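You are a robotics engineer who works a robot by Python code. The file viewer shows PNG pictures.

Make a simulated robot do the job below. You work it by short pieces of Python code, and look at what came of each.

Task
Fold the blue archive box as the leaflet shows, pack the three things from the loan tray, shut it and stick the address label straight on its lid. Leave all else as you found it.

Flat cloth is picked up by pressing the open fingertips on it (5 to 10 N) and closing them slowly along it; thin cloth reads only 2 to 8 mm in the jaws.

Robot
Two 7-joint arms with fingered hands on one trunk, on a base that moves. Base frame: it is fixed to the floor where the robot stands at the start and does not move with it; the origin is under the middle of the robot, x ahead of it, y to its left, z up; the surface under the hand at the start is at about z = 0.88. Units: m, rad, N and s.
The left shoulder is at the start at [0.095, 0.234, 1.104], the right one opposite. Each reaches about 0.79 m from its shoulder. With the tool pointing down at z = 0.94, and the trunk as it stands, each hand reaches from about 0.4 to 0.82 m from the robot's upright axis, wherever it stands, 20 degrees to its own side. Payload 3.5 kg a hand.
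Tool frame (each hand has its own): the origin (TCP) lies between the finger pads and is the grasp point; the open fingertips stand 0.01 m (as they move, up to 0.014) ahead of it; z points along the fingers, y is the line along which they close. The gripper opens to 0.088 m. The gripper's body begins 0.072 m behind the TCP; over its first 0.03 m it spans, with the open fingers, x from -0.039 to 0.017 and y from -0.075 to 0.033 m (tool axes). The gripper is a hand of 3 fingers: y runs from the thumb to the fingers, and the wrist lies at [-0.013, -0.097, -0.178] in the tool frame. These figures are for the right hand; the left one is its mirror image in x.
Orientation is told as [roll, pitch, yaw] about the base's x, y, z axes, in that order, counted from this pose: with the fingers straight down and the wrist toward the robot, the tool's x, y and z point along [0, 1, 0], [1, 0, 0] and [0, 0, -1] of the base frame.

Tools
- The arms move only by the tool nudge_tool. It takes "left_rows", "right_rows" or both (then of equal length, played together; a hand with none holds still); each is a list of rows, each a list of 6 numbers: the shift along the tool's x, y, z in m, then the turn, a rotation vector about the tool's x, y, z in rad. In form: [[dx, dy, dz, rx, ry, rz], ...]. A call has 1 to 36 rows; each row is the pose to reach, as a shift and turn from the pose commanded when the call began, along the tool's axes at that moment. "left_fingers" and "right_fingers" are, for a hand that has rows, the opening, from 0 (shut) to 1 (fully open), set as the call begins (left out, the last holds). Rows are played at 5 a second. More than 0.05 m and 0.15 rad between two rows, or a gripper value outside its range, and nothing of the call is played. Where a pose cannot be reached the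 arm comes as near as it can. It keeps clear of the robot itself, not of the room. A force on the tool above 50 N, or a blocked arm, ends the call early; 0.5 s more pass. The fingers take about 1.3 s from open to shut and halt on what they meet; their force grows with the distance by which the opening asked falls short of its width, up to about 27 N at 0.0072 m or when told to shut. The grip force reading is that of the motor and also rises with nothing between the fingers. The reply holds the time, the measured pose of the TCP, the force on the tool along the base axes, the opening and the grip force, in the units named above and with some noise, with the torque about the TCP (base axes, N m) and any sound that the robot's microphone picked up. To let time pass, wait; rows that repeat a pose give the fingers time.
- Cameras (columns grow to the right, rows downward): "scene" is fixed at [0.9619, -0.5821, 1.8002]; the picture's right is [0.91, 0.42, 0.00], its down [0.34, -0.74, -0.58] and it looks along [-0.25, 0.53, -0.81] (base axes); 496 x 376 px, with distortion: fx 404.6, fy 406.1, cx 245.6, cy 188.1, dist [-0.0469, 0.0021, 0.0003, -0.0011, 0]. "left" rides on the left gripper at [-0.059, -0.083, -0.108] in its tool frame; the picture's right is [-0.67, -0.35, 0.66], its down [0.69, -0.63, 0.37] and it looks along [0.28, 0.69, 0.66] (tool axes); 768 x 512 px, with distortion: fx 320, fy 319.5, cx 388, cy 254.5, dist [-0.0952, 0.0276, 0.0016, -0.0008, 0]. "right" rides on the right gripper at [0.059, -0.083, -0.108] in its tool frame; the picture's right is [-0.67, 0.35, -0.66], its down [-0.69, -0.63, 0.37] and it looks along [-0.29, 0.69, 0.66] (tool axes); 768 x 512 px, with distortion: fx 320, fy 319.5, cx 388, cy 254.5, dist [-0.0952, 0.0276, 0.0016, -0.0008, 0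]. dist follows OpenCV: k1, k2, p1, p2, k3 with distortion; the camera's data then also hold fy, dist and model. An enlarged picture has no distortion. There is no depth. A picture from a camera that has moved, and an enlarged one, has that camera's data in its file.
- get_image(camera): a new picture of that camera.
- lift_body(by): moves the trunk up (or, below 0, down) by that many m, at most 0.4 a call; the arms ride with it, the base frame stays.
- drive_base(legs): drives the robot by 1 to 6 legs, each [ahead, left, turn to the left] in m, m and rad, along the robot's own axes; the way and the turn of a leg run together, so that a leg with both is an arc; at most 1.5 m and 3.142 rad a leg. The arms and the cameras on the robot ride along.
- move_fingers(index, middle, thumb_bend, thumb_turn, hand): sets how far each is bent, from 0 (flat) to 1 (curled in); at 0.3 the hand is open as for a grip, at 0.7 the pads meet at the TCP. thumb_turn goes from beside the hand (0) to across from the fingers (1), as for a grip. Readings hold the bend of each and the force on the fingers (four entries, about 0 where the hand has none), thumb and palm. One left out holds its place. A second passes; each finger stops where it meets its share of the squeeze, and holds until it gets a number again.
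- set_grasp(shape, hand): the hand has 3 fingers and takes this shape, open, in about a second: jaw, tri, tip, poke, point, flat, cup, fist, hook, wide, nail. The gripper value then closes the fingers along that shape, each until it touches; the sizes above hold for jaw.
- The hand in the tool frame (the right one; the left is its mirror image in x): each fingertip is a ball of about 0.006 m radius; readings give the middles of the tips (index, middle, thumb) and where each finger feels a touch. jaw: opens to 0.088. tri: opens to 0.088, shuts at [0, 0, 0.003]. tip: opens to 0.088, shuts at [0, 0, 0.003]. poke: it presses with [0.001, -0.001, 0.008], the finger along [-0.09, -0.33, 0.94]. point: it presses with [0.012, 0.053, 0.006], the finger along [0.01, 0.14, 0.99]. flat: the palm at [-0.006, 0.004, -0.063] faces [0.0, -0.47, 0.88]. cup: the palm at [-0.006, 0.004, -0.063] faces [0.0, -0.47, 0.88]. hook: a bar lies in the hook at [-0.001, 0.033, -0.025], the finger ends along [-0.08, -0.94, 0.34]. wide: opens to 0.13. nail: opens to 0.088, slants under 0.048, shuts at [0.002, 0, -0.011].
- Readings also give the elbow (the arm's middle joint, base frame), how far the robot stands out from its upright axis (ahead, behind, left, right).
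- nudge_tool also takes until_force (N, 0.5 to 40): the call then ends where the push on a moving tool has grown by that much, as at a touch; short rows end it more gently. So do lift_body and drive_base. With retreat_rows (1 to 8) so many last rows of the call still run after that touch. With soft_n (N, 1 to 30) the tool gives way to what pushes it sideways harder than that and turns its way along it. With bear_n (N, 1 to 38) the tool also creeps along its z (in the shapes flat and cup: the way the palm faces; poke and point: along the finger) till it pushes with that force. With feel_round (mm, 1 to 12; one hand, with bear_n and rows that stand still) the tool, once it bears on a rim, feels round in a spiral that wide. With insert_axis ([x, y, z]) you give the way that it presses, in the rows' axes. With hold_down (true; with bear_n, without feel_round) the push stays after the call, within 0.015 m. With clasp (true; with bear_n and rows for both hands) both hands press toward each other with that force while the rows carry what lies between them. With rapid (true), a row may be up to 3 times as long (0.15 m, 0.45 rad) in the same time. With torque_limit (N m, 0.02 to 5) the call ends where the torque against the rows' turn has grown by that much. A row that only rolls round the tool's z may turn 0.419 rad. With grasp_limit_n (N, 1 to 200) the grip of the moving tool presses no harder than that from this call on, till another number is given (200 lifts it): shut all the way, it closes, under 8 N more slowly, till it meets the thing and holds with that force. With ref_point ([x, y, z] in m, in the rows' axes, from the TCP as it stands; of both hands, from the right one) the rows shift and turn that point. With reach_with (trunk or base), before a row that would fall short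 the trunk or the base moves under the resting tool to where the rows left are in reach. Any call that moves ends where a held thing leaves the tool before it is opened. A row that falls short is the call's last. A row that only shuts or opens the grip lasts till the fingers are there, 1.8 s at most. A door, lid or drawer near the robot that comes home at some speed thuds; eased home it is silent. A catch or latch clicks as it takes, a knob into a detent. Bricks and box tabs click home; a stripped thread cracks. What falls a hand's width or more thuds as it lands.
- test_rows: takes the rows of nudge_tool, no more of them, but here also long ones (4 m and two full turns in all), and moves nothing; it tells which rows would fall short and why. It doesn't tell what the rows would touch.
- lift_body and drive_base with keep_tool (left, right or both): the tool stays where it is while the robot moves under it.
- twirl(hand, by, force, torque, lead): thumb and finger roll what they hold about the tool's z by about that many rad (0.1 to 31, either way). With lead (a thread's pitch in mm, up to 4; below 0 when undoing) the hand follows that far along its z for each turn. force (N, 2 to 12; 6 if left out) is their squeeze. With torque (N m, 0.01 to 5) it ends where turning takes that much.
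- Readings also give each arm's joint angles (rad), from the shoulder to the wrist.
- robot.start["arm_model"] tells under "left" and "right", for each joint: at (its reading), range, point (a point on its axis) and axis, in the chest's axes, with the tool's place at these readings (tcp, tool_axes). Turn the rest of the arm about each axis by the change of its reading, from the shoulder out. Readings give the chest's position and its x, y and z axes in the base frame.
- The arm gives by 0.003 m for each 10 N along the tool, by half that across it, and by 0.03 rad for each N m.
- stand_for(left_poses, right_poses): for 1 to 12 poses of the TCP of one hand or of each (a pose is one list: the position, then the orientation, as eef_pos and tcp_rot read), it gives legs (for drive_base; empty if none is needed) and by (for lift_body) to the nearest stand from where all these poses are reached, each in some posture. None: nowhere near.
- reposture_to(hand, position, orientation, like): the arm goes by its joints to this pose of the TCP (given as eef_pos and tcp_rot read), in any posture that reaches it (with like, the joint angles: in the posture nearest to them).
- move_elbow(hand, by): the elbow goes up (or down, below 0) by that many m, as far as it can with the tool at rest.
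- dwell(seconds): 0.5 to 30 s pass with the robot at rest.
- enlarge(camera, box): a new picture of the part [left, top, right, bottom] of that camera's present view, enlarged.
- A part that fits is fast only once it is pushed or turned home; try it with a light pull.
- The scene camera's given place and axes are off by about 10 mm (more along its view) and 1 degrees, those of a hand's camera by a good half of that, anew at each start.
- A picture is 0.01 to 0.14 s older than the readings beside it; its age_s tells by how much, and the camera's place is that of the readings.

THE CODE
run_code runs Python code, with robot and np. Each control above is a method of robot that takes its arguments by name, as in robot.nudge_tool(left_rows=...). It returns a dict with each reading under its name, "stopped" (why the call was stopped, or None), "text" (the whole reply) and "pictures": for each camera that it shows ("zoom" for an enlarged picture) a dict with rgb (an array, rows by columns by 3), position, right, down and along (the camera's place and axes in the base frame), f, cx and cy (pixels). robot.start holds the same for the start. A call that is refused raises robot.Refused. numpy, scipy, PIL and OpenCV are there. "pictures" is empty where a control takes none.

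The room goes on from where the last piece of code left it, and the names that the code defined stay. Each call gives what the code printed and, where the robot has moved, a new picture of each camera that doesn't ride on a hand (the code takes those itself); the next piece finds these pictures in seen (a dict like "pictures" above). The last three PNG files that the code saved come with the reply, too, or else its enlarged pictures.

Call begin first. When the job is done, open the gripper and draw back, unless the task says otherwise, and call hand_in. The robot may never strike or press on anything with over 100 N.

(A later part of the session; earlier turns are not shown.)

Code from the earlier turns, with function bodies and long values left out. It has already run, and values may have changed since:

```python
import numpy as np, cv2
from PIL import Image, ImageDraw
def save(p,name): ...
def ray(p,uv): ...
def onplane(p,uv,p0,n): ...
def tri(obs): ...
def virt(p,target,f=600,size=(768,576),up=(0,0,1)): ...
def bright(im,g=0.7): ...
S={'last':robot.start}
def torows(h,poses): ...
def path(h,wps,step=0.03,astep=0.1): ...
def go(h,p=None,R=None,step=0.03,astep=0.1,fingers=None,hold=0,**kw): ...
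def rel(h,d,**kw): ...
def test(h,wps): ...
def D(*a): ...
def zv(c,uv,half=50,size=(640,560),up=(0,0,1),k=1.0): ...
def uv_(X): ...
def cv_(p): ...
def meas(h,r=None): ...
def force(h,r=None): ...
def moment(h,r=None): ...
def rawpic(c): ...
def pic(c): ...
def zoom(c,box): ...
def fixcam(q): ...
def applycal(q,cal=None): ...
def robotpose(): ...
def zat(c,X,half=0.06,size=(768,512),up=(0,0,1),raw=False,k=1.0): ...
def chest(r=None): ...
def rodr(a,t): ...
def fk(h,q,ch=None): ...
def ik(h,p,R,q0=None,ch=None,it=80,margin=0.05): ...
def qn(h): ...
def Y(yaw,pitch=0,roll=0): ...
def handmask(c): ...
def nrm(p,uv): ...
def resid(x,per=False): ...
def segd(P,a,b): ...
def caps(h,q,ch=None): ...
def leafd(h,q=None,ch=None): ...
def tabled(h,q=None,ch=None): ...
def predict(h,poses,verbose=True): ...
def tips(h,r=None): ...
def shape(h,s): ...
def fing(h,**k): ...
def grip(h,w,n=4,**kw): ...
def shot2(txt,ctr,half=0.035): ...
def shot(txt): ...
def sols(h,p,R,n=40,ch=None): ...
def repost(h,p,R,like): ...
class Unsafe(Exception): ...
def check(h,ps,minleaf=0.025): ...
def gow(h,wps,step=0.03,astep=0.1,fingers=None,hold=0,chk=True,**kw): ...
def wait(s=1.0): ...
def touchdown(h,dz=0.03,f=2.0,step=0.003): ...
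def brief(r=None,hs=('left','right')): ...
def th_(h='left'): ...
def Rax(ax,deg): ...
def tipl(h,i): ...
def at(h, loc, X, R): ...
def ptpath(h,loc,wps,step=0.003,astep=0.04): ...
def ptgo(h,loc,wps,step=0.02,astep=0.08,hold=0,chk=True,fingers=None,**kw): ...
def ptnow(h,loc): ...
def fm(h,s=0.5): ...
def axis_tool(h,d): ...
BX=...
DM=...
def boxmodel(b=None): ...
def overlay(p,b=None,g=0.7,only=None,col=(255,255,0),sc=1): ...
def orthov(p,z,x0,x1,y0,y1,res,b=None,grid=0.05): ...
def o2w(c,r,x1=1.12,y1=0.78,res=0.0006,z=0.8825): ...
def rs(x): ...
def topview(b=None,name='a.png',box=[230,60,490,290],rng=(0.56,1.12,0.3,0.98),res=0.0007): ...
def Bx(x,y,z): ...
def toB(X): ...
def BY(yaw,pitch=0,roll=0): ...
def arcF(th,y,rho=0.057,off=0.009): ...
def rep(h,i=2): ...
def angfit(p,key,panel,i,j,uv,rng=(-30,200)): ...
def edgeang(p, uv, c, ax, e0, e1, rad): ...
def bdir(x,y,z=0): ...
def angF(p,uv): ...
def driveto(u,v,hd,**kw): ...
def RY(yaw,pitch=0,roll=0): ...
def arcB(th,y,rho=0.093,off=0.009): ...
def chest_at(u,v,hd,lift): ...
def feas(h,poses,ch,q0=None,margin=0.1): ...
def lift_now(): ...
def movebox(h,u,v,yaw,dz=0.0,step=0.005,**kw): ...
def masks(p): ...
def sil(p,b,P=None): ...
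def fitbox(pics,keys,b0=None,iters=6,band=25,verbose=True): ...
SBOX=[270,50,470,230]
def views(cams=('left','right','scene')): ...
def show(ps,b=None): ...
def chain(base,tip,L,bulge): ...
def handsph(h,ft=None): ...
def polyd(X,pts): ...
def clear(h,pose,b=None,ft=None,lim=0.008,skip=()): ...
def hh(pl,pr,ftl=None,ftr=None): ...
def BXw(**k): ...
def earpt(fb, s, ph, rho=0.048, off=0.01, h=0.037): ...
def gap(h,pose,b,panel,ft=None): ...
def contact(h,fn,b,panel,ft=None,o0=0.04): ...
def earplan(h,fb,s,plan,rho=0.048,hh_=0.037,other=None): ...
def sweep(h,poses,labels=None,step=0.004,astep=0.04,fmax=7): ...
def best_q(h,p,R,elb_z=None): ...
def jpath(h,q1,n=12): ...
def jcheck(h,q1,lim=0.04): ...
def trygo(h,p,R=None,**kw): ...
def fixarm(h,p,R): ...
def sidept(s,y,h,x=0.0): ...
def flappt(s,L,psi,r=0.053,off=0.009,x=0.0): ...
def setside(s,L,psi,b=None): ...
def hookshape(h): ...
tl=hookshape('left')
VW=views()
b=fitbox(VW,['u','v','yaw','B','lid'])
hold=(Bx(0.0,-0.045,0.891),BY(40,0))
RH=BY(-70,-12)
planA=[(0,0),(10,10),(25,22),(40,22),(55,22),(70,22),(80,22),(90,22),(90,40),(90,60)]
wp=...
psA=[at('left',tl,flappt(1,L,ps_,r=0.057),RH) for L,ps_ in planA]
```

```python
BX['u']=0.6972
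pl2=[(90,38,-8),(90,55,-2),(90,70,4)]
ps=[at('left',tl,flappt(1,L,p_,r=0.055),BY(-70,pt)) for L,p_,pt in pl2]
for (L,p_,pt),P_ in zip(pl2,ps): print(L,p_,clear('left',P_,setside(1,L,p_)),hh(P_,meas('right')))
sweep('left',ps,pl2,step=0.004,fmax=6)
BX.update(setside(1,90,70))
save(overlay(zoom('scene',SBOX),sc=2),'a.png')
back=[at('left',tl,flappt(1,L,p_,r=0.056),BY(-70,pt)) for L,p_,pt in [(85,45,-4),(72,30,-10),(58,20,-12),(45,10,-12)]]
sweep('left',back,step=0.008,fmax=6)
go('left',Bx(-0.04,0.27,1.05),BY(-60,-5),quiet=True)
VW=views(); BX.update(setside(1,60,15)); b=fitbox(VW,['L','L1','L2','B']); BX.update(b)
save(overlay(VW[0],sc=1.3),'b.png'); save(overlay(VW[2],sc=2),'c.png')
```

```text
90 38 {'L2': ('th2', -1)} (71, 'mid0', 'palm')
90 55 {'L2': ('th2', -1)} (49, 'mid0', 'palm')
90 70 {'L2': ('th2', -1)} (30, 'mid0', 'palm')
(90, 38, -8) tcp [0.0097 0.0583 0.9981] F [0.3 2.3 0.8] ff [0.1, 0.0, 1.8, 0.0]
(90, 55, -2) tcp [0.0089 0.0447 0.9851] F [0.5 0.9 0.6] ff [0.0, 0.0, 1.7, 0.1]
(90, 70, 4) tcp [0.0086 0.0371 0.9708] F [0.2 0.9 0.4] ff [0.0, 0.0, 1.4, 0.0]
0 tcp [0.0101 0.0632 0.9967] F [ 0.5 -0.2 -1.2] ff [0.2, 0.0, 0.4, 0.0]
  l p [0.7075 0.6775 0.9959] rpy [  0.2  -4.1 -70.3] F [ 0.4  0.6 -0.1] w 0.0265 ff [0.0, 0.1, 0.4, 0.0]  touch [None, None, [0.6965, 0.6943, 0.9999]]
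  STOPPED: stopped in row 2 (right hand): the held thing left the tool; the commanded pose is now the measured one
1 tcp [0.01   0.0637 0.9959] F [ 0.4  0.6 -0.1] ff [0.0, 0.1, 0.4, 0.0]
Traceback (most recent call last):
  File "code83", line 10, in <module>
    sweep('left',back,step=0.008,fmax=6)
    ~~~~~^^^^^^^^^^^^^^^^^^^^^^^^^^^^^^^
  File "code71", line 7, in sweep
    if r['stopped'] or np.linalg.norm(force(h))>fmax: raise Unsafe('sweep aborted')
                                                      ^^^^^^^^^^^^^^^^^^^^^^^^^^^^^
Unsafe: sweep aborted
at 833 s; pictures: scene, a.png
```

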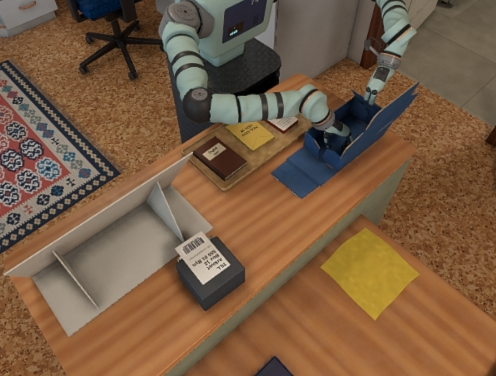

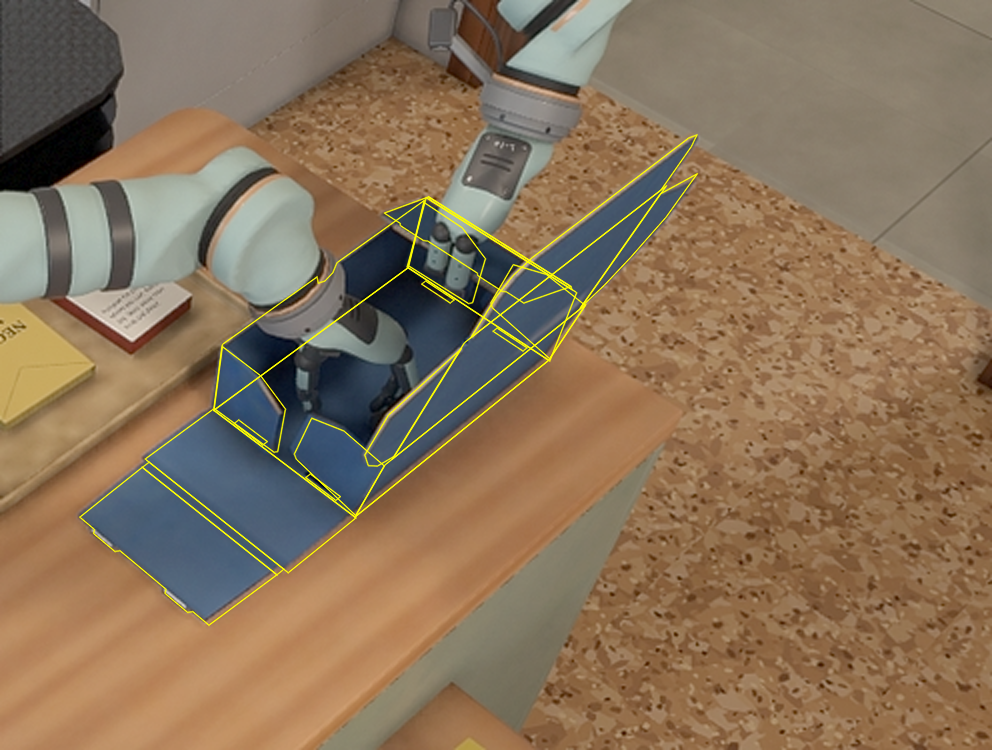

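```python
brief()
def sweep(h,poses,labels=None,step=0.004,astep=0.04,fmax=7,ws=None):
    for k,(p,R) in enumerate(poses):
        for tr in range(4):
            r=go(h,p,R,step=step,astep=astep,hold=2,quiet=True,fingers=None if ws is None else float(ws[k]))
            if not (r['stopped'] and 'held thing left' in r['stopped']): break
        ff=r[h+'_finger forces']
        print(labels[k] if labels else k,'tcp',toB(meas(h)[0]),'F',force(h).round(1),'ff',[ff[0],ff[1],ff[4],ff[5]],'w',r[h+'_width'],[l for l in r['text'].split('\n') if 'sound' in l or 'click' in l])
        if r['stopped'] or np.linalg.norm(force(h))>fmax: raise Unsafe('sweep aborted')
sweep('left',back[1:],step=0.008,fmax=6)
go('left',Bx(-0.04,0.27,1.05),BY(-60,-5),quiet=True)
VW=views(); BX.update(setside(1,60,15)); b=fitbox(VW,['L','L1','L2','B']); BX.update(b); brief()
save(overlay(VW[0],sc=1.3),'b.png'); save(overlay(VW[2],sc=2),'c.png')
```

```text
l p [0.7075 0.6775 0.9959] rpy [  0.2  -4.1 -70.3] F [ 0.4  0.6 -0.1] w 0.0265 ff [0.0, 0.1, 0.4, 0.0]  touch [None, None, [0.6965, 0.6943, 0.9999]]
  r p [0.6981 0.5695 0.8925] rpy [ 0.2 -0.3 40.1] F [-0.1  1.4 15.6] w 0.0326 ff [7.7, 1.7, 5.7, 0.1]  touch [[0.7103, 0.5914, 0.8827], [0.7187, 0.5773, 0.8823], [0.6776, 0.5567, 0.8833]]
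  STOPPED: stopped in row 2 (right hand): the held thing left the tool; the commanded pose is now the measured one
0 tcp [0.0092 0.1072 1.0057] F [ 0.5  0.7 -0.4] ff [0.0, 0.1, 0.2, 0.0] w 0.0265 []
1 tcp [0.0094 0.1492 0.9955] F [ 0.6  0.6 -0.7] ff [0.0, 0.2, 0.1, 0.0] w 0.0264 []
2 tcp [0.0069 0.1823 0.9735] F [-0.3  1.1  3. ] ff [0.0, 2.8, 0.0, 0.1] w 0.0264 []
{'L': 48.0, 'L1': 26.9, 'L2': 9.3, 'B': 80.8}
  l p [0.658  0.8839 1.0523] rpy [  0.   -5.  -60.2] F [0.8 0.4 0.2] w 0.0264 ff [0.0, 0.0, 0.1, 0.0] 
  r p [0.6982 0.571  0.8937] rpy [ 0.  -0.1 40.1] F [-0.1  0.1 16.5] w 0.033 ff [1.4, 3.3, 11.2, 0.0]  touch [[0.7121, 0.5933, 0.8844], [0.7197, 0.5801, 0.8839], [0.6764, 0.5567, 0.8838]]
at 841 s; pictures: scene, b.png, c.png
```

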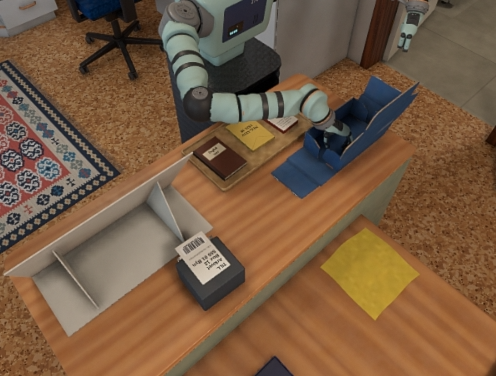

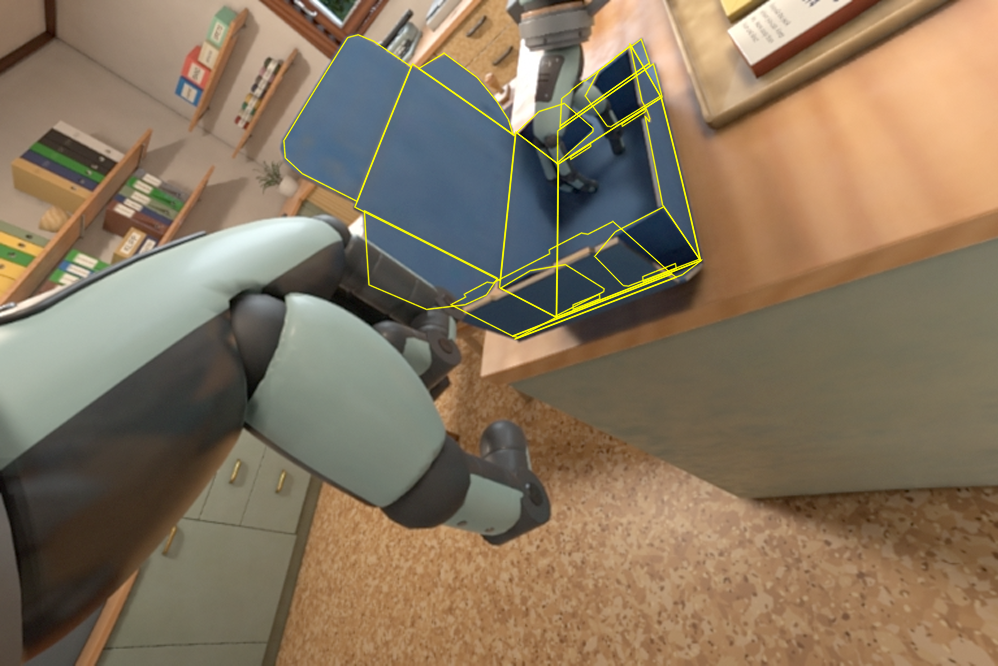

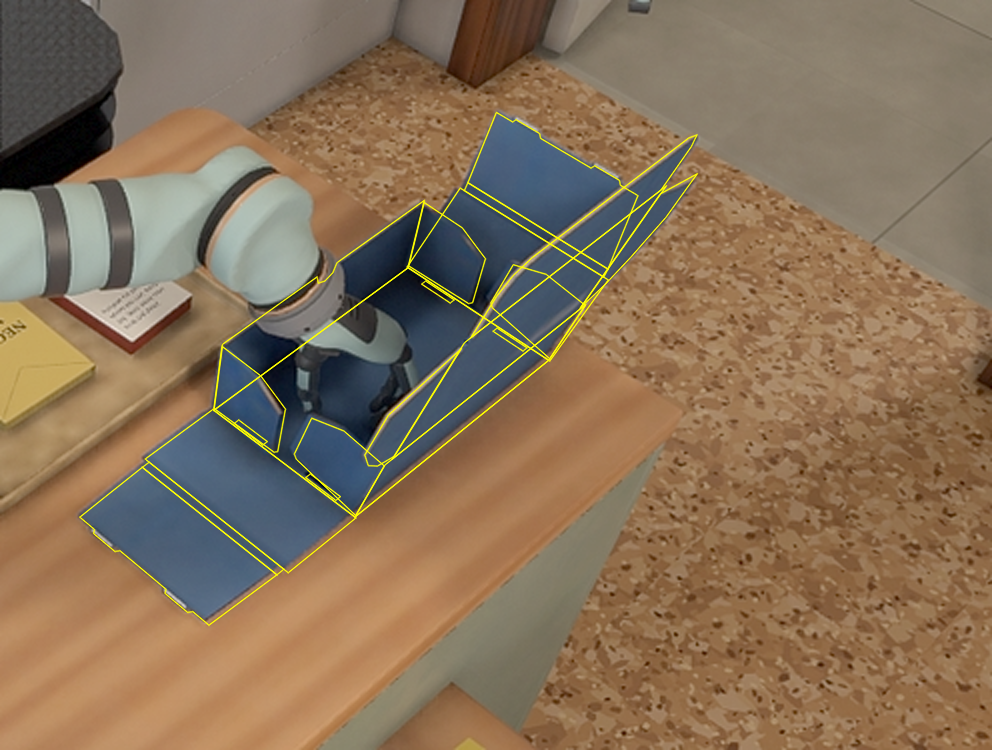

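```python
def jawft(h,w):
    sx=1 if h=='right' else -1; d=0.0055+0.0443*w
    return np.array([[sx*0.005,d,0.003],[-sx*0.009,d+0.0004,0.003],[0,-d-0.0005,0.002]])
def rollplan(h,s,yaw,rows,x=0.0,other=None,verbose=True,dth=0.0):
    out=[];ws=[]; ca=abs(np.sin(np.radians(yaw)))
    for L,psi,r,arg in rows:
        Pf=flappt(s,L,psi,r=r,off=0.009,x=x); yf=abs(toB(Pf)[1]); hf=Pf[2]-0.883
        if isinstance(arg,tuple): pt,w=arg
        else:
            dy=(0.1205+dth-yf)/ca; dz=arg-hf; pt=np.degrees(np.arctan2(dz,dy)); w=(np.hypot(dy,dz)-0.0115)/0.0886
        ft=jawft(h,w); R=BY(yaw,pt)
        loc=ft[:2].mean(0); P_=at(h,loc,Pf,R)
        # keep the leading finger on the flap
        out.append(P_); ws.append(float(np.clip(w,0,1)))
        if verbose: print(L,psi,'pitch',round(pt),'w',round(w,2),clear(h,P_,setside(s,L,psi),ft,lim=0.005),'' if other is None else (hh(P_,other,ftl=ft) if h=='left' else hh(other,P_,ftr=ft)))
    return out,ws
rowsL=[(40,20,0.05,(-45,1.0)),(55,35,0.05,(-45,1.0)),(70,45,0.05,(-45,1.0)),(82,50,0.05,(-42,1.0)),(90,56,0.05,(-40,0.9)),(90,72,0.05,(-32,0.75)),(90,88,0.05,0.055),(90,103,0.05,0.053),(90,118,0.05,0.05),(90,132,0.049,0.046),(90,145,0.048,0.042),(90,157,0.047,0.038),(90,168,0.046,0.033),(90,177,0.045,0.031)]
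psL,wsL=rollplan('left',1,-82,rowsL,other=meas('right'))
print(test('left',psL)[:200]); predict('left',path('left',psL))
```

```text
40 20 pitch -45 w 1.0 {'L2': ('mid1', -3)} (209, 'idx2', 'idx0')
55 35 pitch -45 w 1.0 {'L2': ('idx2', -1)} (173, 'idx2', 'idx0')
70 45 pitch -45 w 1.0 {'L2': ('idx2', -1)} (135, 'mid2', 'idx0')
82 50 pitch -42 w 1.0 {'L2': ('idx2', -1)} (106, 'mid2', 'palm')
90 56 pitch -40 w 0.9 {'L2': ('idx2', -1)} (84, 'mid2', 'palm')
90 72 pitch -32 w 0.75 {'L2': ('idx2', 0)} (72, 'mid2', 'idx0')
90 88 pitch -26 w 0.68 {'eFL': ('th2', 1), 'L': ('th2', 1), 'L2': ('idx2', 0)} (62, 'mid1', 'idx0')
90 103 pitch -16 w 0.65 {'eFL': ('th2', 1), 'L': ('th2', 1), 'L2': ('mid2', 0)} (55, 'mid1', 'idx0')
90 118 pitch -8 w 0.6 {'eFL': ('th2', 1), 'L': ('th2', 1), 'L2': ('mid2', 0)} (53, 'mid1', 'idx0')
90 132 pitch -1 w 0.53 {'eFL': ('th2', 0), 'L': ('th2', 0), 'L2': ('mid2', -1)} (53, 'mid0', 'idx0')
90 145 pitch 4 w 0.45 {'eFL': ('th2', 0), 'L': ('th2', 0), 'L2': ('mid2', -1)} (55, 'mid0', 'idx0')
90 157 pitch 8 w 0.36 {'eFL': ('th2', 0), 'L': ('th2', 0), 'L2': ('mid2', -1)} (59, 'mid0', 'idx0')
90 168 pitch 8 w 0.27 {'eFL': ('th2', 0), 'L': ('th2', 0), 'L2': ('mid2', -1)} (65, 'mid0', 'idx0')
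90 177 pitch 10 w 0.19 {'eFL': ('th2', 0), 'L': ('th2', 0), 'L2': ('mid2', -1)} (69, 'mid0', 'idx0')
every row is in reach
left fingertips at the last pose, as now bent (base frame): [[0.907, 0.406, 0.964], [0.919, 0.404, 0.954], [0.917, 0.428, 0.93]]
  pred left leaf (0.531, 'fing') table (0.047, 'fore') err 0.0002 q [ 1.51  0.72 -1.16  1.23  2.17 -1.42 -0.28]
at 841 s; pictures: scene
```

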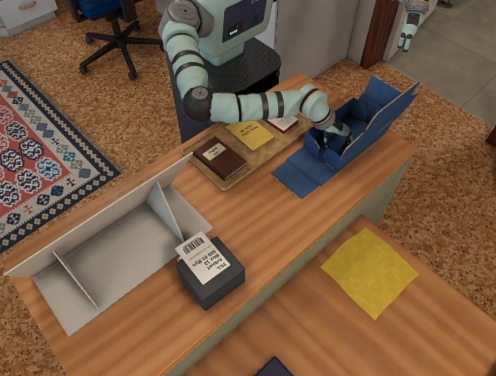

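```python
go('left',Bx(-0.04,0.30,1.02),BY(-70,-25),quiet=True)
shape('left','jaw'); r=wait(1.5); print(r['left_fingertips'])
p0,R0_=psL[0]
gow('left',[(p0+bdir(0,0.03,0.0),R0_)],quiet=True); print(S['last']['left_joint angles'])
sweep('left',psL[:7],rowsL[:7],step=0.005,fmax=7,ws=wsL[:7])
BX.update(setside(1,90,88)); print(toB(tips('left')))
show(views())
```

```text
[[-0.0048, 0.0494, 0.0016], [0.0089, 0.0505, 0.0031], [0.0002, -0.0507, 0.0007]]
[0.899, 0.857, -0.363, 1.002, 2.88, -1.688, -0.969]
(40, 20, 0.05, (-45, 1.0)) tcp [-0.0087  0.2413  0.9404] F [0.1 0.2 1.1] ff [0.0, 0.0, 0.0, 0.0] w 0.0817 []
(55, 35, 0.05, (-45, 1.0)) tcp [-0.008   0.2012  0.9652] F [0.3 0.6 0.1] ff [0.1, 0.1, 0.1, 0.0] w 0.0817 []
(70, 45, 0.05, (-45, 1.0)) tcp [-0.0079  0.1599  0.9732] F [0.3 0.6 0.5] ff [0.0, 0.3, 0.0, 0.0] w 0.0817 []
(82, 50, 0.05, (-42, 1.0)) tcp [-0.0096  0.1326  0.9713] F [-1.3  0.6  0.2] ff [0.1, 0.6, 0.1, 0.1] w 0.0817 []
(90, 56, 0.05, (-40, 0.9)) tcp [-0.0075  0.1088  0.9677] F [-0.7  1.1  1.3] ff [0.3, 0.8, 0.0, 0.1] w 0.0785 []
(90, 72, 0.05, (-32, 0.75)) tcp [-0.0077  0.0974  0.9661] F [0.7 0.8 0.8] ff [0.0, 1.2, 0.0, 0.0] w 0.0655 []
(90, 88, 0.05, 0.055) tcp [-0.008   0.0899  0.9565] F [0.6 0.8 1.7] ff [0.0, 1.6, 0.0, 0.0] w 0.061 []
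[[-0.0081  0.0561  0.9694]
 [ 0.0057  0.0565  0.9692]
 [-0.0131  0.1223  0.9373]]
at 861 s; pictures: scene, a.png, b.png, c.png
```

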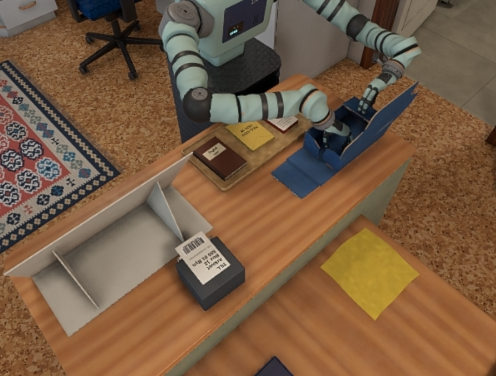

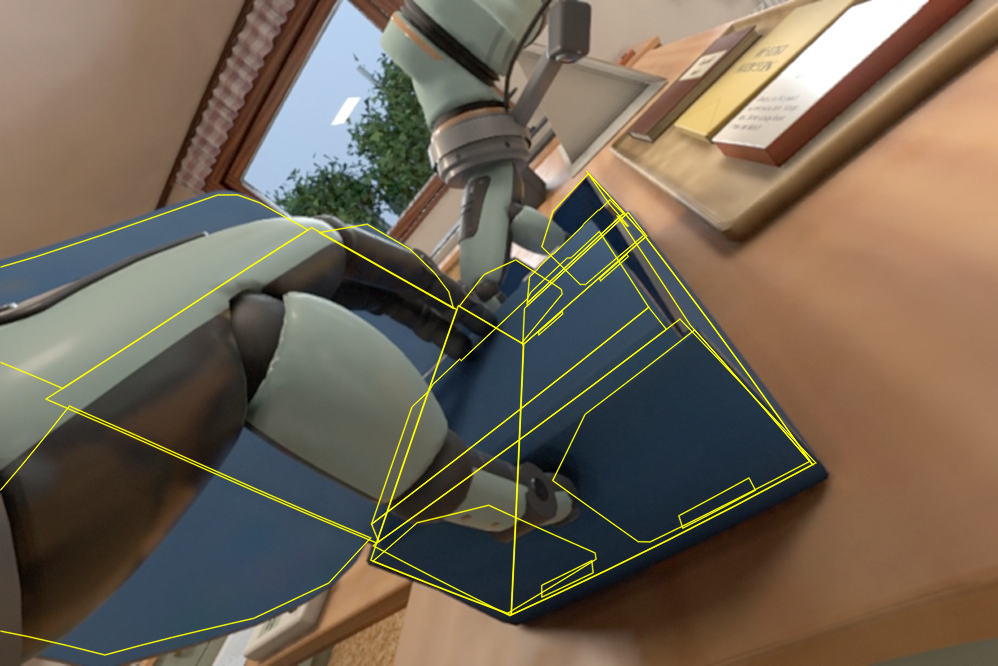

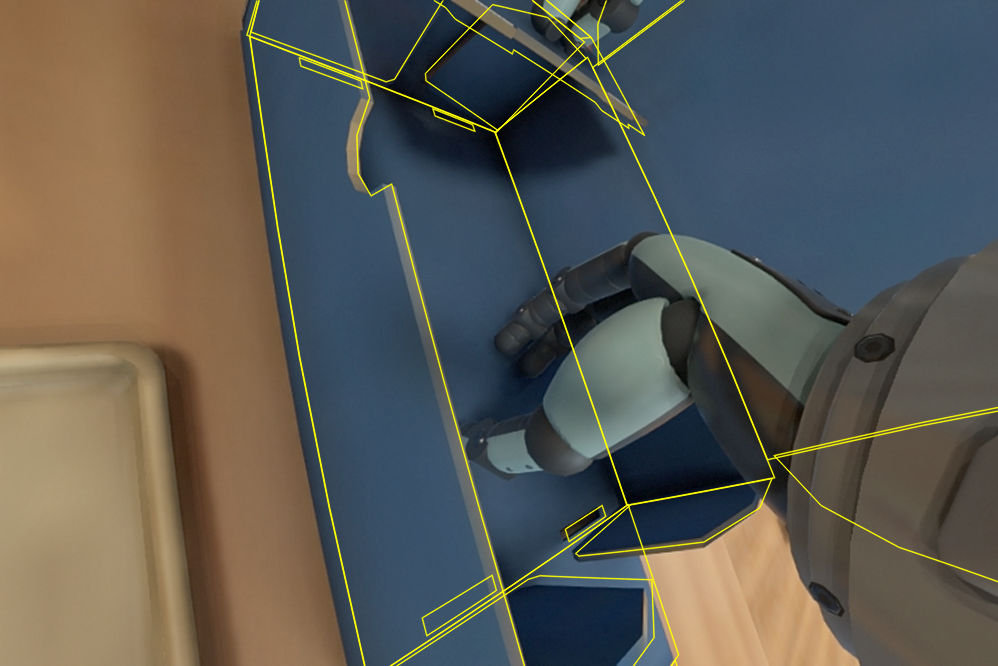

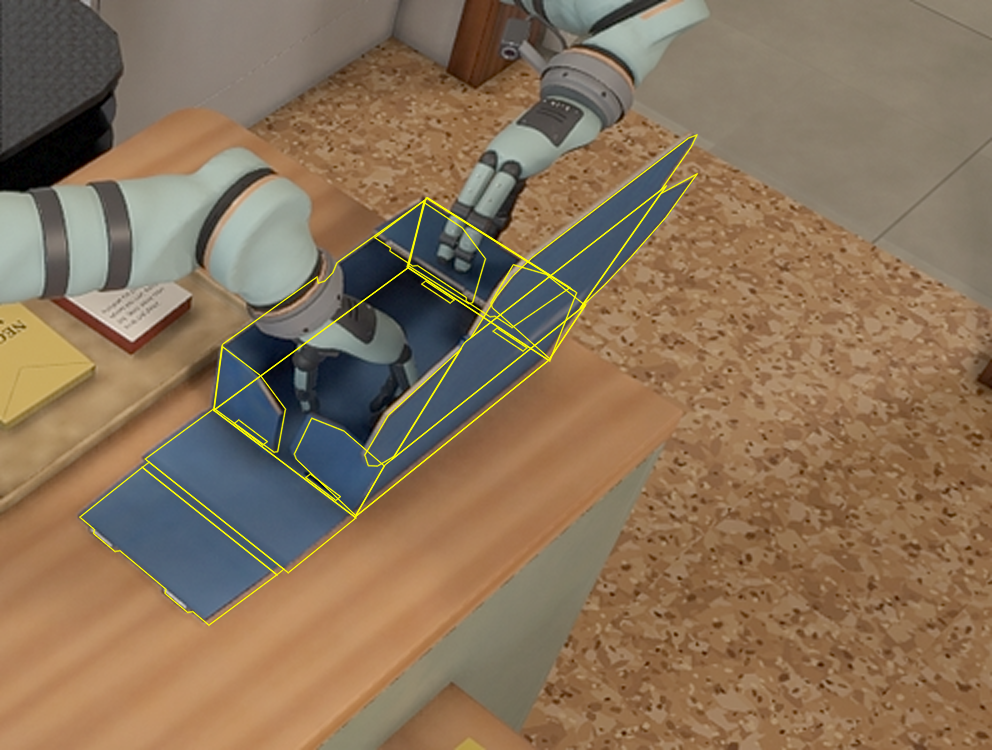

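```python
sweep('left',psL[7:11],rowsL[7:11],step=0.003,fmax=8,ws=wsL[7:11])
BX.update(setside(1,90,145)); print(toB(tips('left'))); brief()
show(views())
```

```text
(90, 103, 0.05, 0.053) tcp [-0.0077  0.0894  0.9478] F [-0.5  1.2  2.1] ff [0.1, 1.7, 0.9, 0.0] w 0.0559 []
(90, 118, 0.05, 0.05) tcp [-0.007   0.0903  0.9411] F [0.7 0.5 1.2] ff [0.0, 2.0, 1.0, 0.0] w 0.0512 []
(90, 132, 0.049, 0.046) tcp [-0.0065  0.0922  0.9325] F [-0.7  1.4  2.7] ff [0.1, 1.8, 1.3, 0.0] w 0.0448 []
(90, 145, 0.048, 0.042) tcp [-0.0054  0.0949  0.9277] F [0.5 0.4 4.9] ff [0.3, 3.0, 2.3, 0.0] w 0.0368 []
[[-0.0069  0.0716  0.9234]
 [ 0.0069  0.0699  0.9232]
 [-0.0101  0.1206  0.9268]]
  l p [0.6922 0.7087 0.9277] rpy [  0.1   3.8 -82. ] F [0.5 0.4 4.9] w 0.0368 ff [0.3, 3.0, 2.3, 0.0]  touch [[0.6899, 0.69, 0.9189], [0.7091, 0.6854, 0.9167], [0.6889, 0.7295, 0.9276]]
  r p [0.6977 0.5704 0.8941] rpy [ 0.1 -0.1 40.2] F [ 0.4  0.6 14.9] w 0.0338 ff [4.0, 1.6, 9.9, 0.0]  touch [[0.7114, 0.5925, 0.8842], [0.7181, 0.5817, 0.884], [0.6753, 0.5557, 0.884]]
at 868 s; pictures: scene, a.png, b.png, c.png
```

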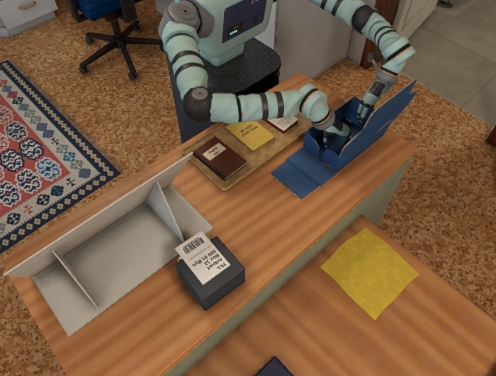

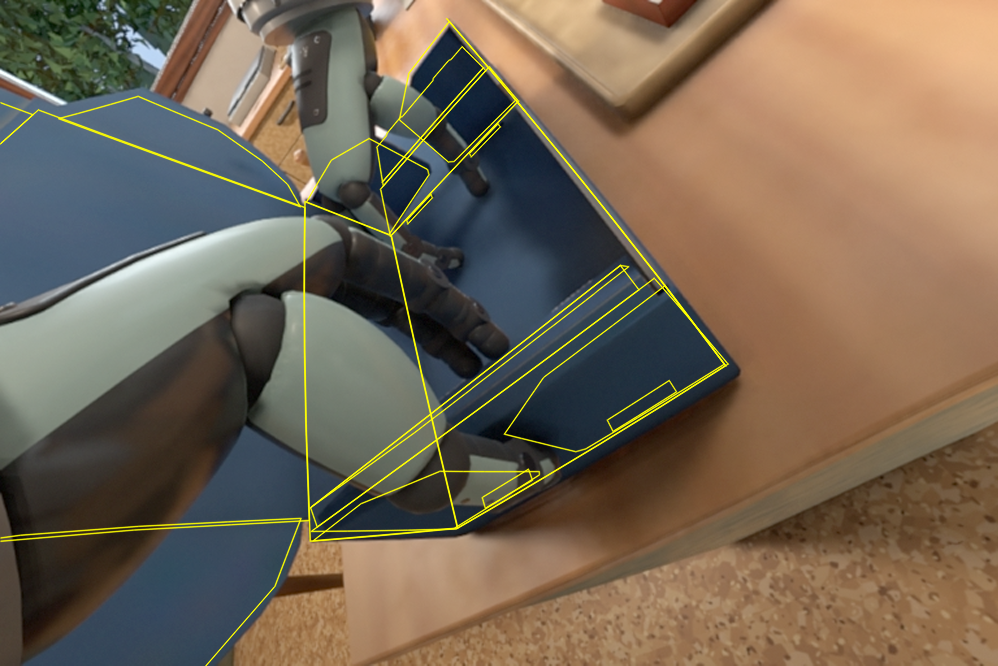

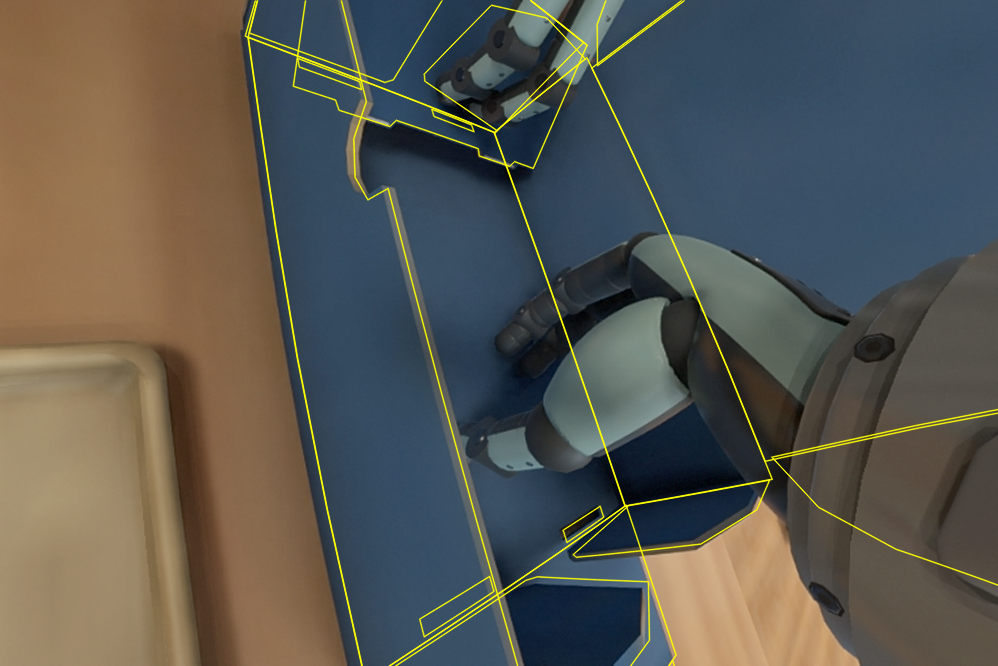

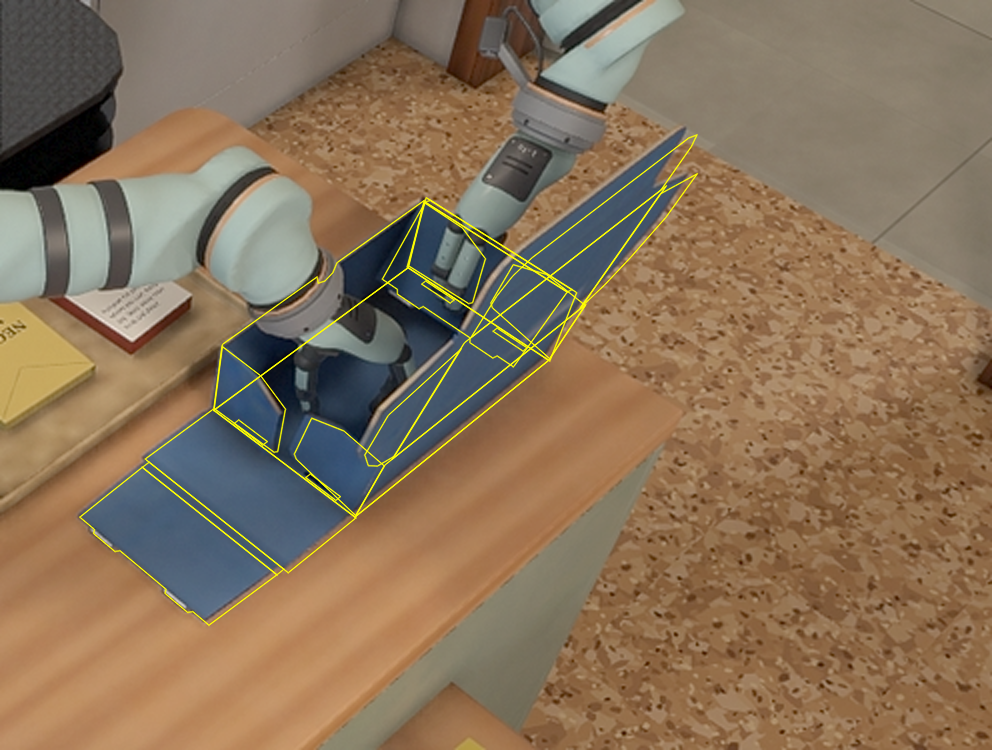

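```python
for k in (11,12,13):
    sweep('left',psL[k:k+1],rowsL[k:k+1],step=0.002,fmax=12,ws=wsL[k:k+1]); brief(hs=('left',))
BX.update(setside(1,90,177)); BX['B']=85; print(toB(tips('left'))); 
show(views())
```

```text
(90, 157, 0.047, 0.038) tcp [-0.005   0.0975  0.924 ] F [ 0.7 -0.1  6.9] ff [4.2, 5.5, 8.1, 0.0] w 0.0349 []
  l p [0.6927 0.7114 0.924 ] rpy [  0.1   7.4 -82.2] F [ 0.7 -0.1  6.9] w 0.0349 ff [4.2, 5.5, 8.1, 0.0]  touch [[0.6905, 0.6941, 0.915], [0.7084, 0.6903, 0.9121], [0.6893, 0.7285, 0.9254]]
(90, 168, 0.046, 0.033) tcp [-0.0052  0.1001  0.9227] F [-0.9 -5.1 13.9] ff [8.1, 7.7, 7.5, 0.1] w 0.0345 []
Traceback (most recent call last):
  File "code88", line 3, in <module>
    sweep('left',psL[k:k+1],rowsL[k:k+1],step=0.002,fmax=12,ws=wsL[k:k+1]); brief(hs=('left',))
    ~~~~~^^^^^^^^^^^^^^^^^^^^^^^^^^^^^^^^^^^^^^^^^^^^^^^^^^^^^^^^^^^^^^^^^
  File "code84", line 10, in sweep
    if r['stopped'] or np.linalg.norm(force(h))>fmax: raise Unsafe('sweep aborted')
                                                      ^^^^^^^^^^^^^^^^^^^^^^^^^^^^^
Unsafe: sweep aborted
at 871 s; pictures: scene
```

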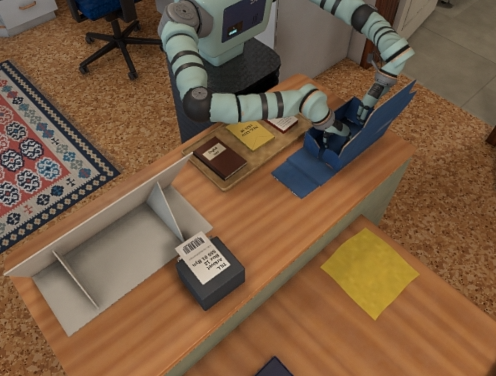

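```python
brief(); print(toB(tips('left')))
BX.update(setside(1,90,152)); BX['B']=85
a=zat('right',Bx(0.02,0.08,0.90),0.05); save(bright(a['rgb'],0.5),'a.png')
save(overlay(a,g=0.5),'a2.png')
a=zat('left',Bx(-0.04,0.10,0.94),0.04); save(bright(a['rgb'],0.5),'b.png')
a=zat('scene',Bx(-0.02,0.09,0.92),0.06,raw=True); save(cv2.resize(bright(a['rgb'],0.55),None,fx=2,fy=2,interpolation=cv2.INTER_CUBIC),'c.png')
save(np.hstack([np.array(Image.open('a.png')),np.array(Image.open('a2.png'))]),'a.png'); Image.open('b.png').save('b.png'); Image.open('c.png').save('c.png')
```

```text
l p [0.6925 0.7139 0.9227] rpy [  0.3   7.5 -82.5] F [-0.9 -5.1 13.9] w 0.0345 ff [8.1, 7.7, 7.5, 0.1]  touch [[0.6911, 0.6954, 0.9149], [0.7084, 0.6942, 0.9108], [0.6898, 0.7292, 0.9245]]
  r p [0.6973 0.5691 0.8933] rpy [ 0.   0.  39.9] F [ 0.3  0.7 15.7] w 0.0344 ff [0.6, 3.2, 11.8, 0.1]  touch [[0.7117, 0.5914, 0.8839], [0.7184, 0.5775, 0.8831], [0.6743, 0.5551, 0.8839]]
[[-0.0075  0.0796  0.917 ]
 [ 0.007   0.0775  0.9175]
 [-0.0077  0.1201  0.9251]]
at 871 s; pictures: a.png, b.png, c.png
```

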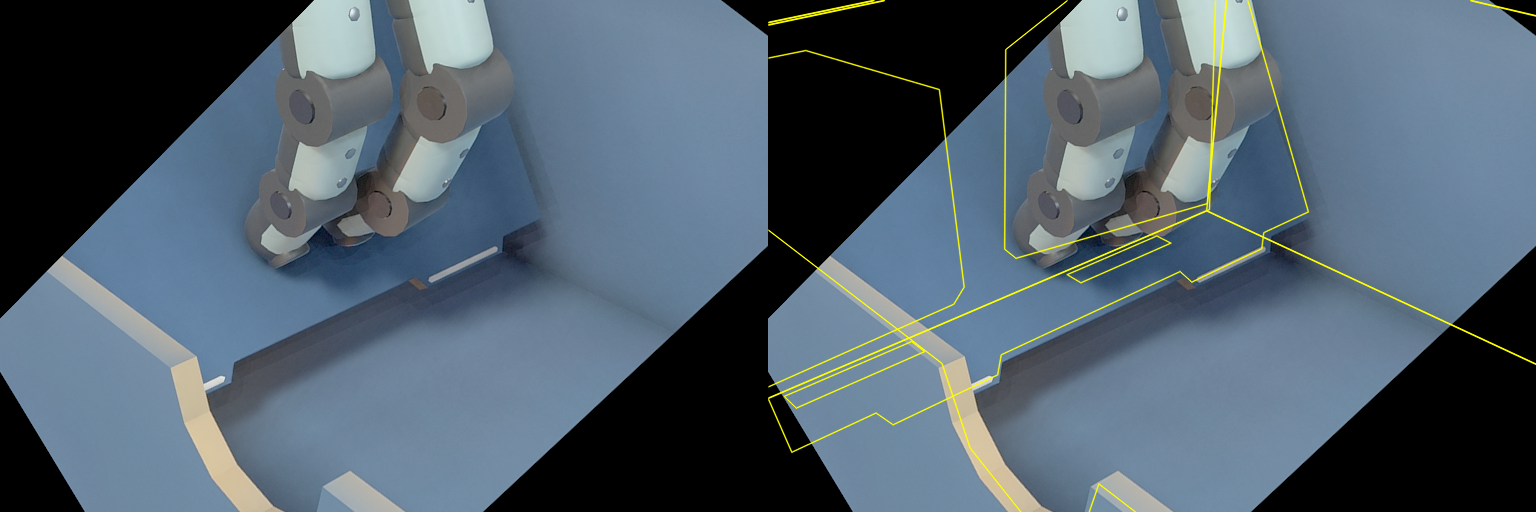

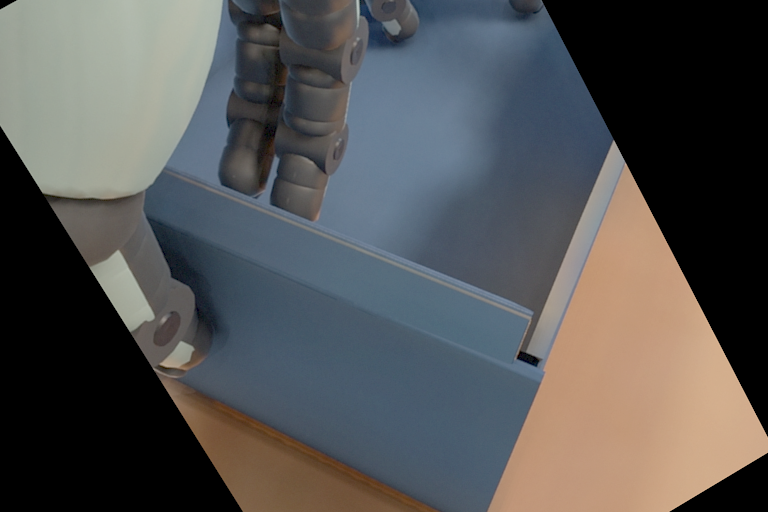

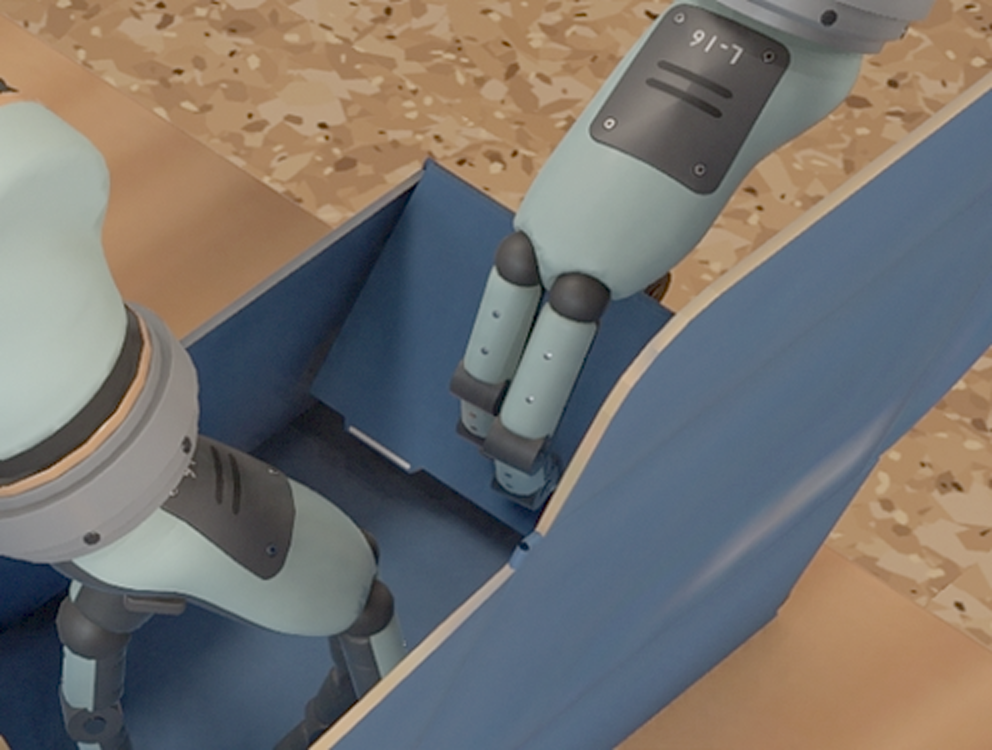

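```python
ar=zat('right',Bx(0.02,0.08,0.90),0.05); as_=zat('scene',Bx(-0.02,0.09,0.92),0.06,raw=True); al=zat('left',Bx(-0.04,0.10,0.94),0.04)
X,e=tri([(ar,(223,379)),(as_,(410/2,468/2))]); print(toB(X),e)
# strip corners seen from the left camera, on the plane x=-0.0642
for uv in ((516,358),(529,318),(541,376)):
    print(uv,toB(onplane(al,uv,Bx(-0.0642 if uv[0]<535 else -0.069,0,0.9),bdir(1,0))))
a2=zat('scene',Bx(-0.06,0.105,0.945),0.03,raw=True); save(cv2.resize(bright(a2['rgb'],0.55),None,fx=2,fy=2,interpolation=cv2.INTER_CUBIC),'a.png')
a3=zat('left',Bx(-0.06,0.105,0.95),0.015); save(bright(a3['rgb'],0.5),'b.png')
```

```text
[-0.0275  0.0688  0.898 ] [1.6, 0.5]
(516, 358) [[-0.0642  0.0851  0.8996]]
(529, 318) [[-0.0642  0.0854  0.9165]]
(541, 376) [[-0.069   0.2093  1.1189]]
at 871 s; pictures: a.png, b.png
```

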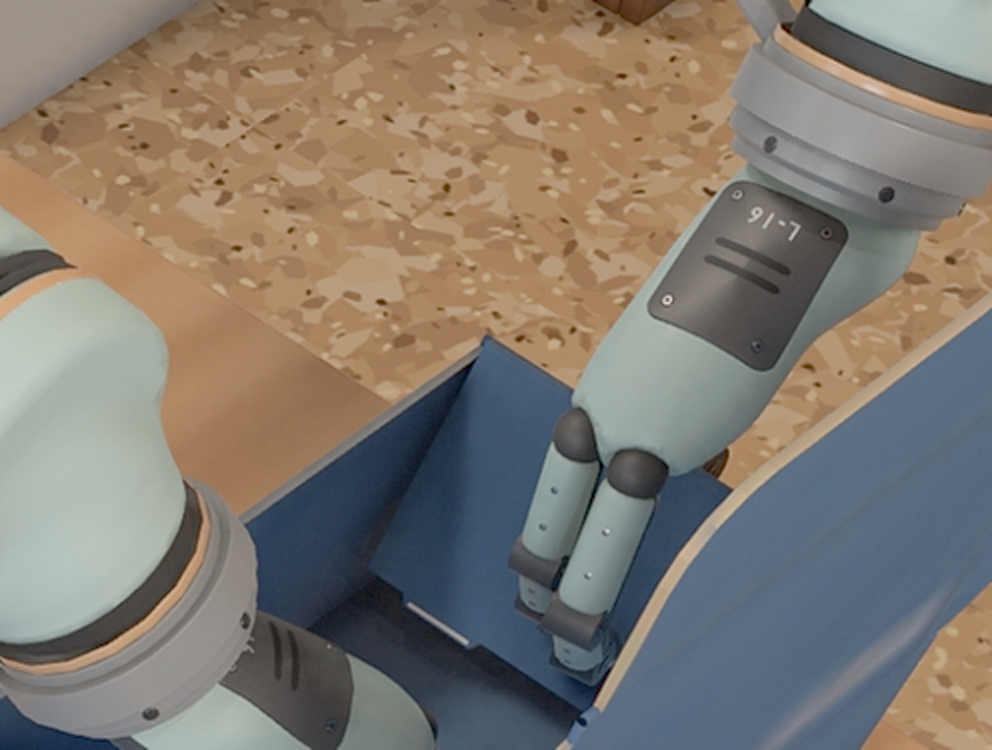

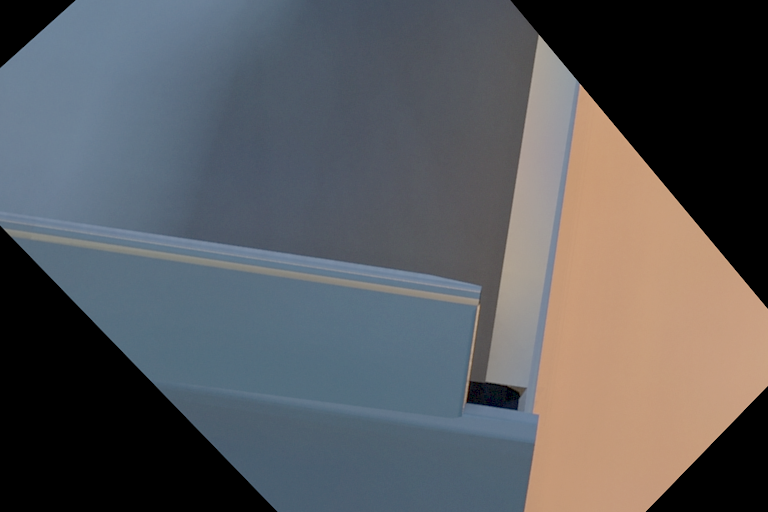

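```python
print('cam',toB(a3['position']))
for nm,uv in (('wall outer top',(500,437)),('wall top inner',(500,412)),('strip root',(440,413)),('strip edge',(455,300)),('flap edge far',(455,280)),('front wall top end',(505,384))):
    v=ray(a3,uv)[0]; o=a3['position']; vb=np.array([v@bdir(1,0),v@bdir(0,1),v[2]]); ob=toB(o)
    print(nm,'at z=.9535: y=%.4f'%(ob[1]+vb[1]/vb[2]*(0.9535-ob[2])),'slope deg',round(np.degrees(np.arctan2(-vb[2],-vb[1])),1))
a4=zat('left',Bx(0.06,0.105,0.95),0.025); save(bright(a4['rgb'],0.5),'a.png')
a5=zat('right',Bx(0.06,0.10,0.94),0.025); save(bright(a5['rgb'],0.5),'b.png')
```

```text
cam [-0.0696  0.1598  1.0304]
wall outer top at z=.9535: y=0.1178 slope deg 61.3
wall top inner at z=.9535: y=0.1163 slope deg 60.5
strip root at z=.9535: y=0.1169 slope deg 60.8
strip edge at z=.9535: y=0.1096 slope deg 56.9
flap edge far at z=.9535: y=0.1083 slope deg 56.2
front wall top end at z=.9535: y=0.1145 slope deg 59.5
at 871 s; pictures: a.png, b.png
```

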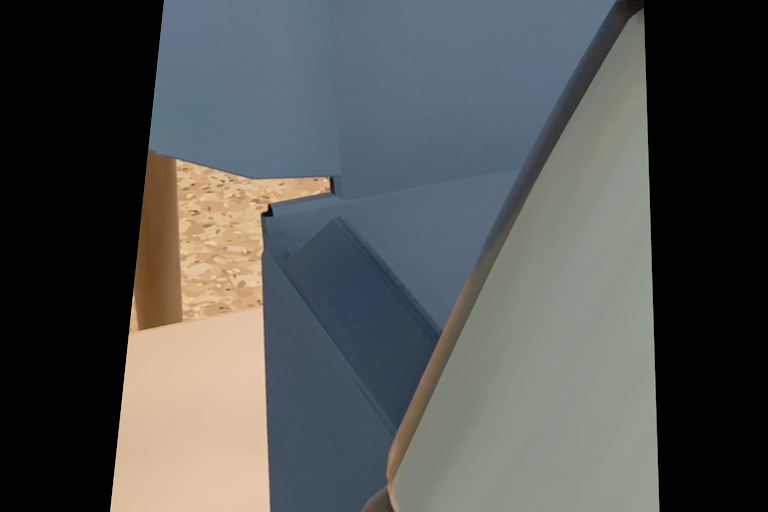

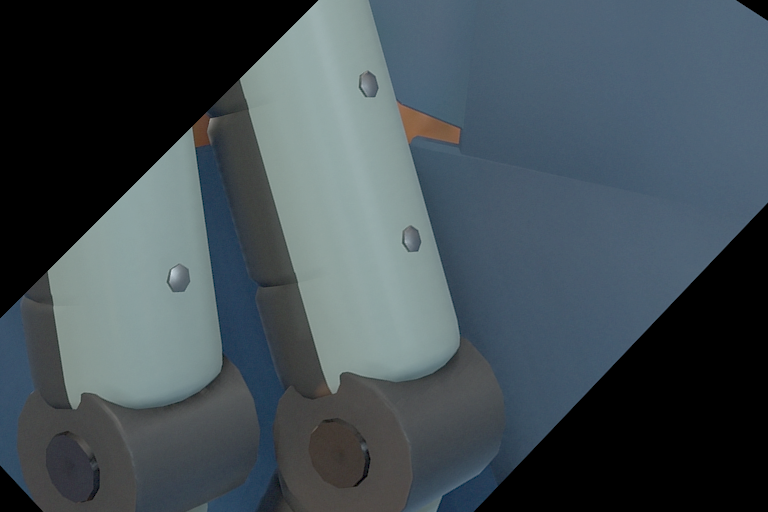

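```python
for nm,uv,x in (('root',(290,262),0.0642),('edge',(337,217),0.0642),('wall back top',(262,255),0.068),('ear hinge top',(268,210),0.074),('lid corner',(338,194),0.074)):
    print(nm,toB(onplane(a4,uv,Bx(x,0,0.9),bdir(1,0))))
z=a4['z']; print(z['f'],z['rgb'].shape)
q=virt(z,Bx(0.062,0.111,0.952),f=z['f']*2.2,size=(900,700)); im=q['rgb'].astype(float); im=np.clip((im-20)*2.4,0,255).astype(np.uint8); save(im,'a.png')
```

```text
root [[0.0642 0.1135 0.949 ]]
edge [[0.0642 0.1083 0.953 ]]
wall back top [[0.068  0.1152 0.9482]]
ear hinge top [[0.074  0.1123 0.9498]]
lid corner [[0.074  0.1044 0.9501]]
1271.6 (512, 768, 3)
at 871 s; pictures: a.png
```

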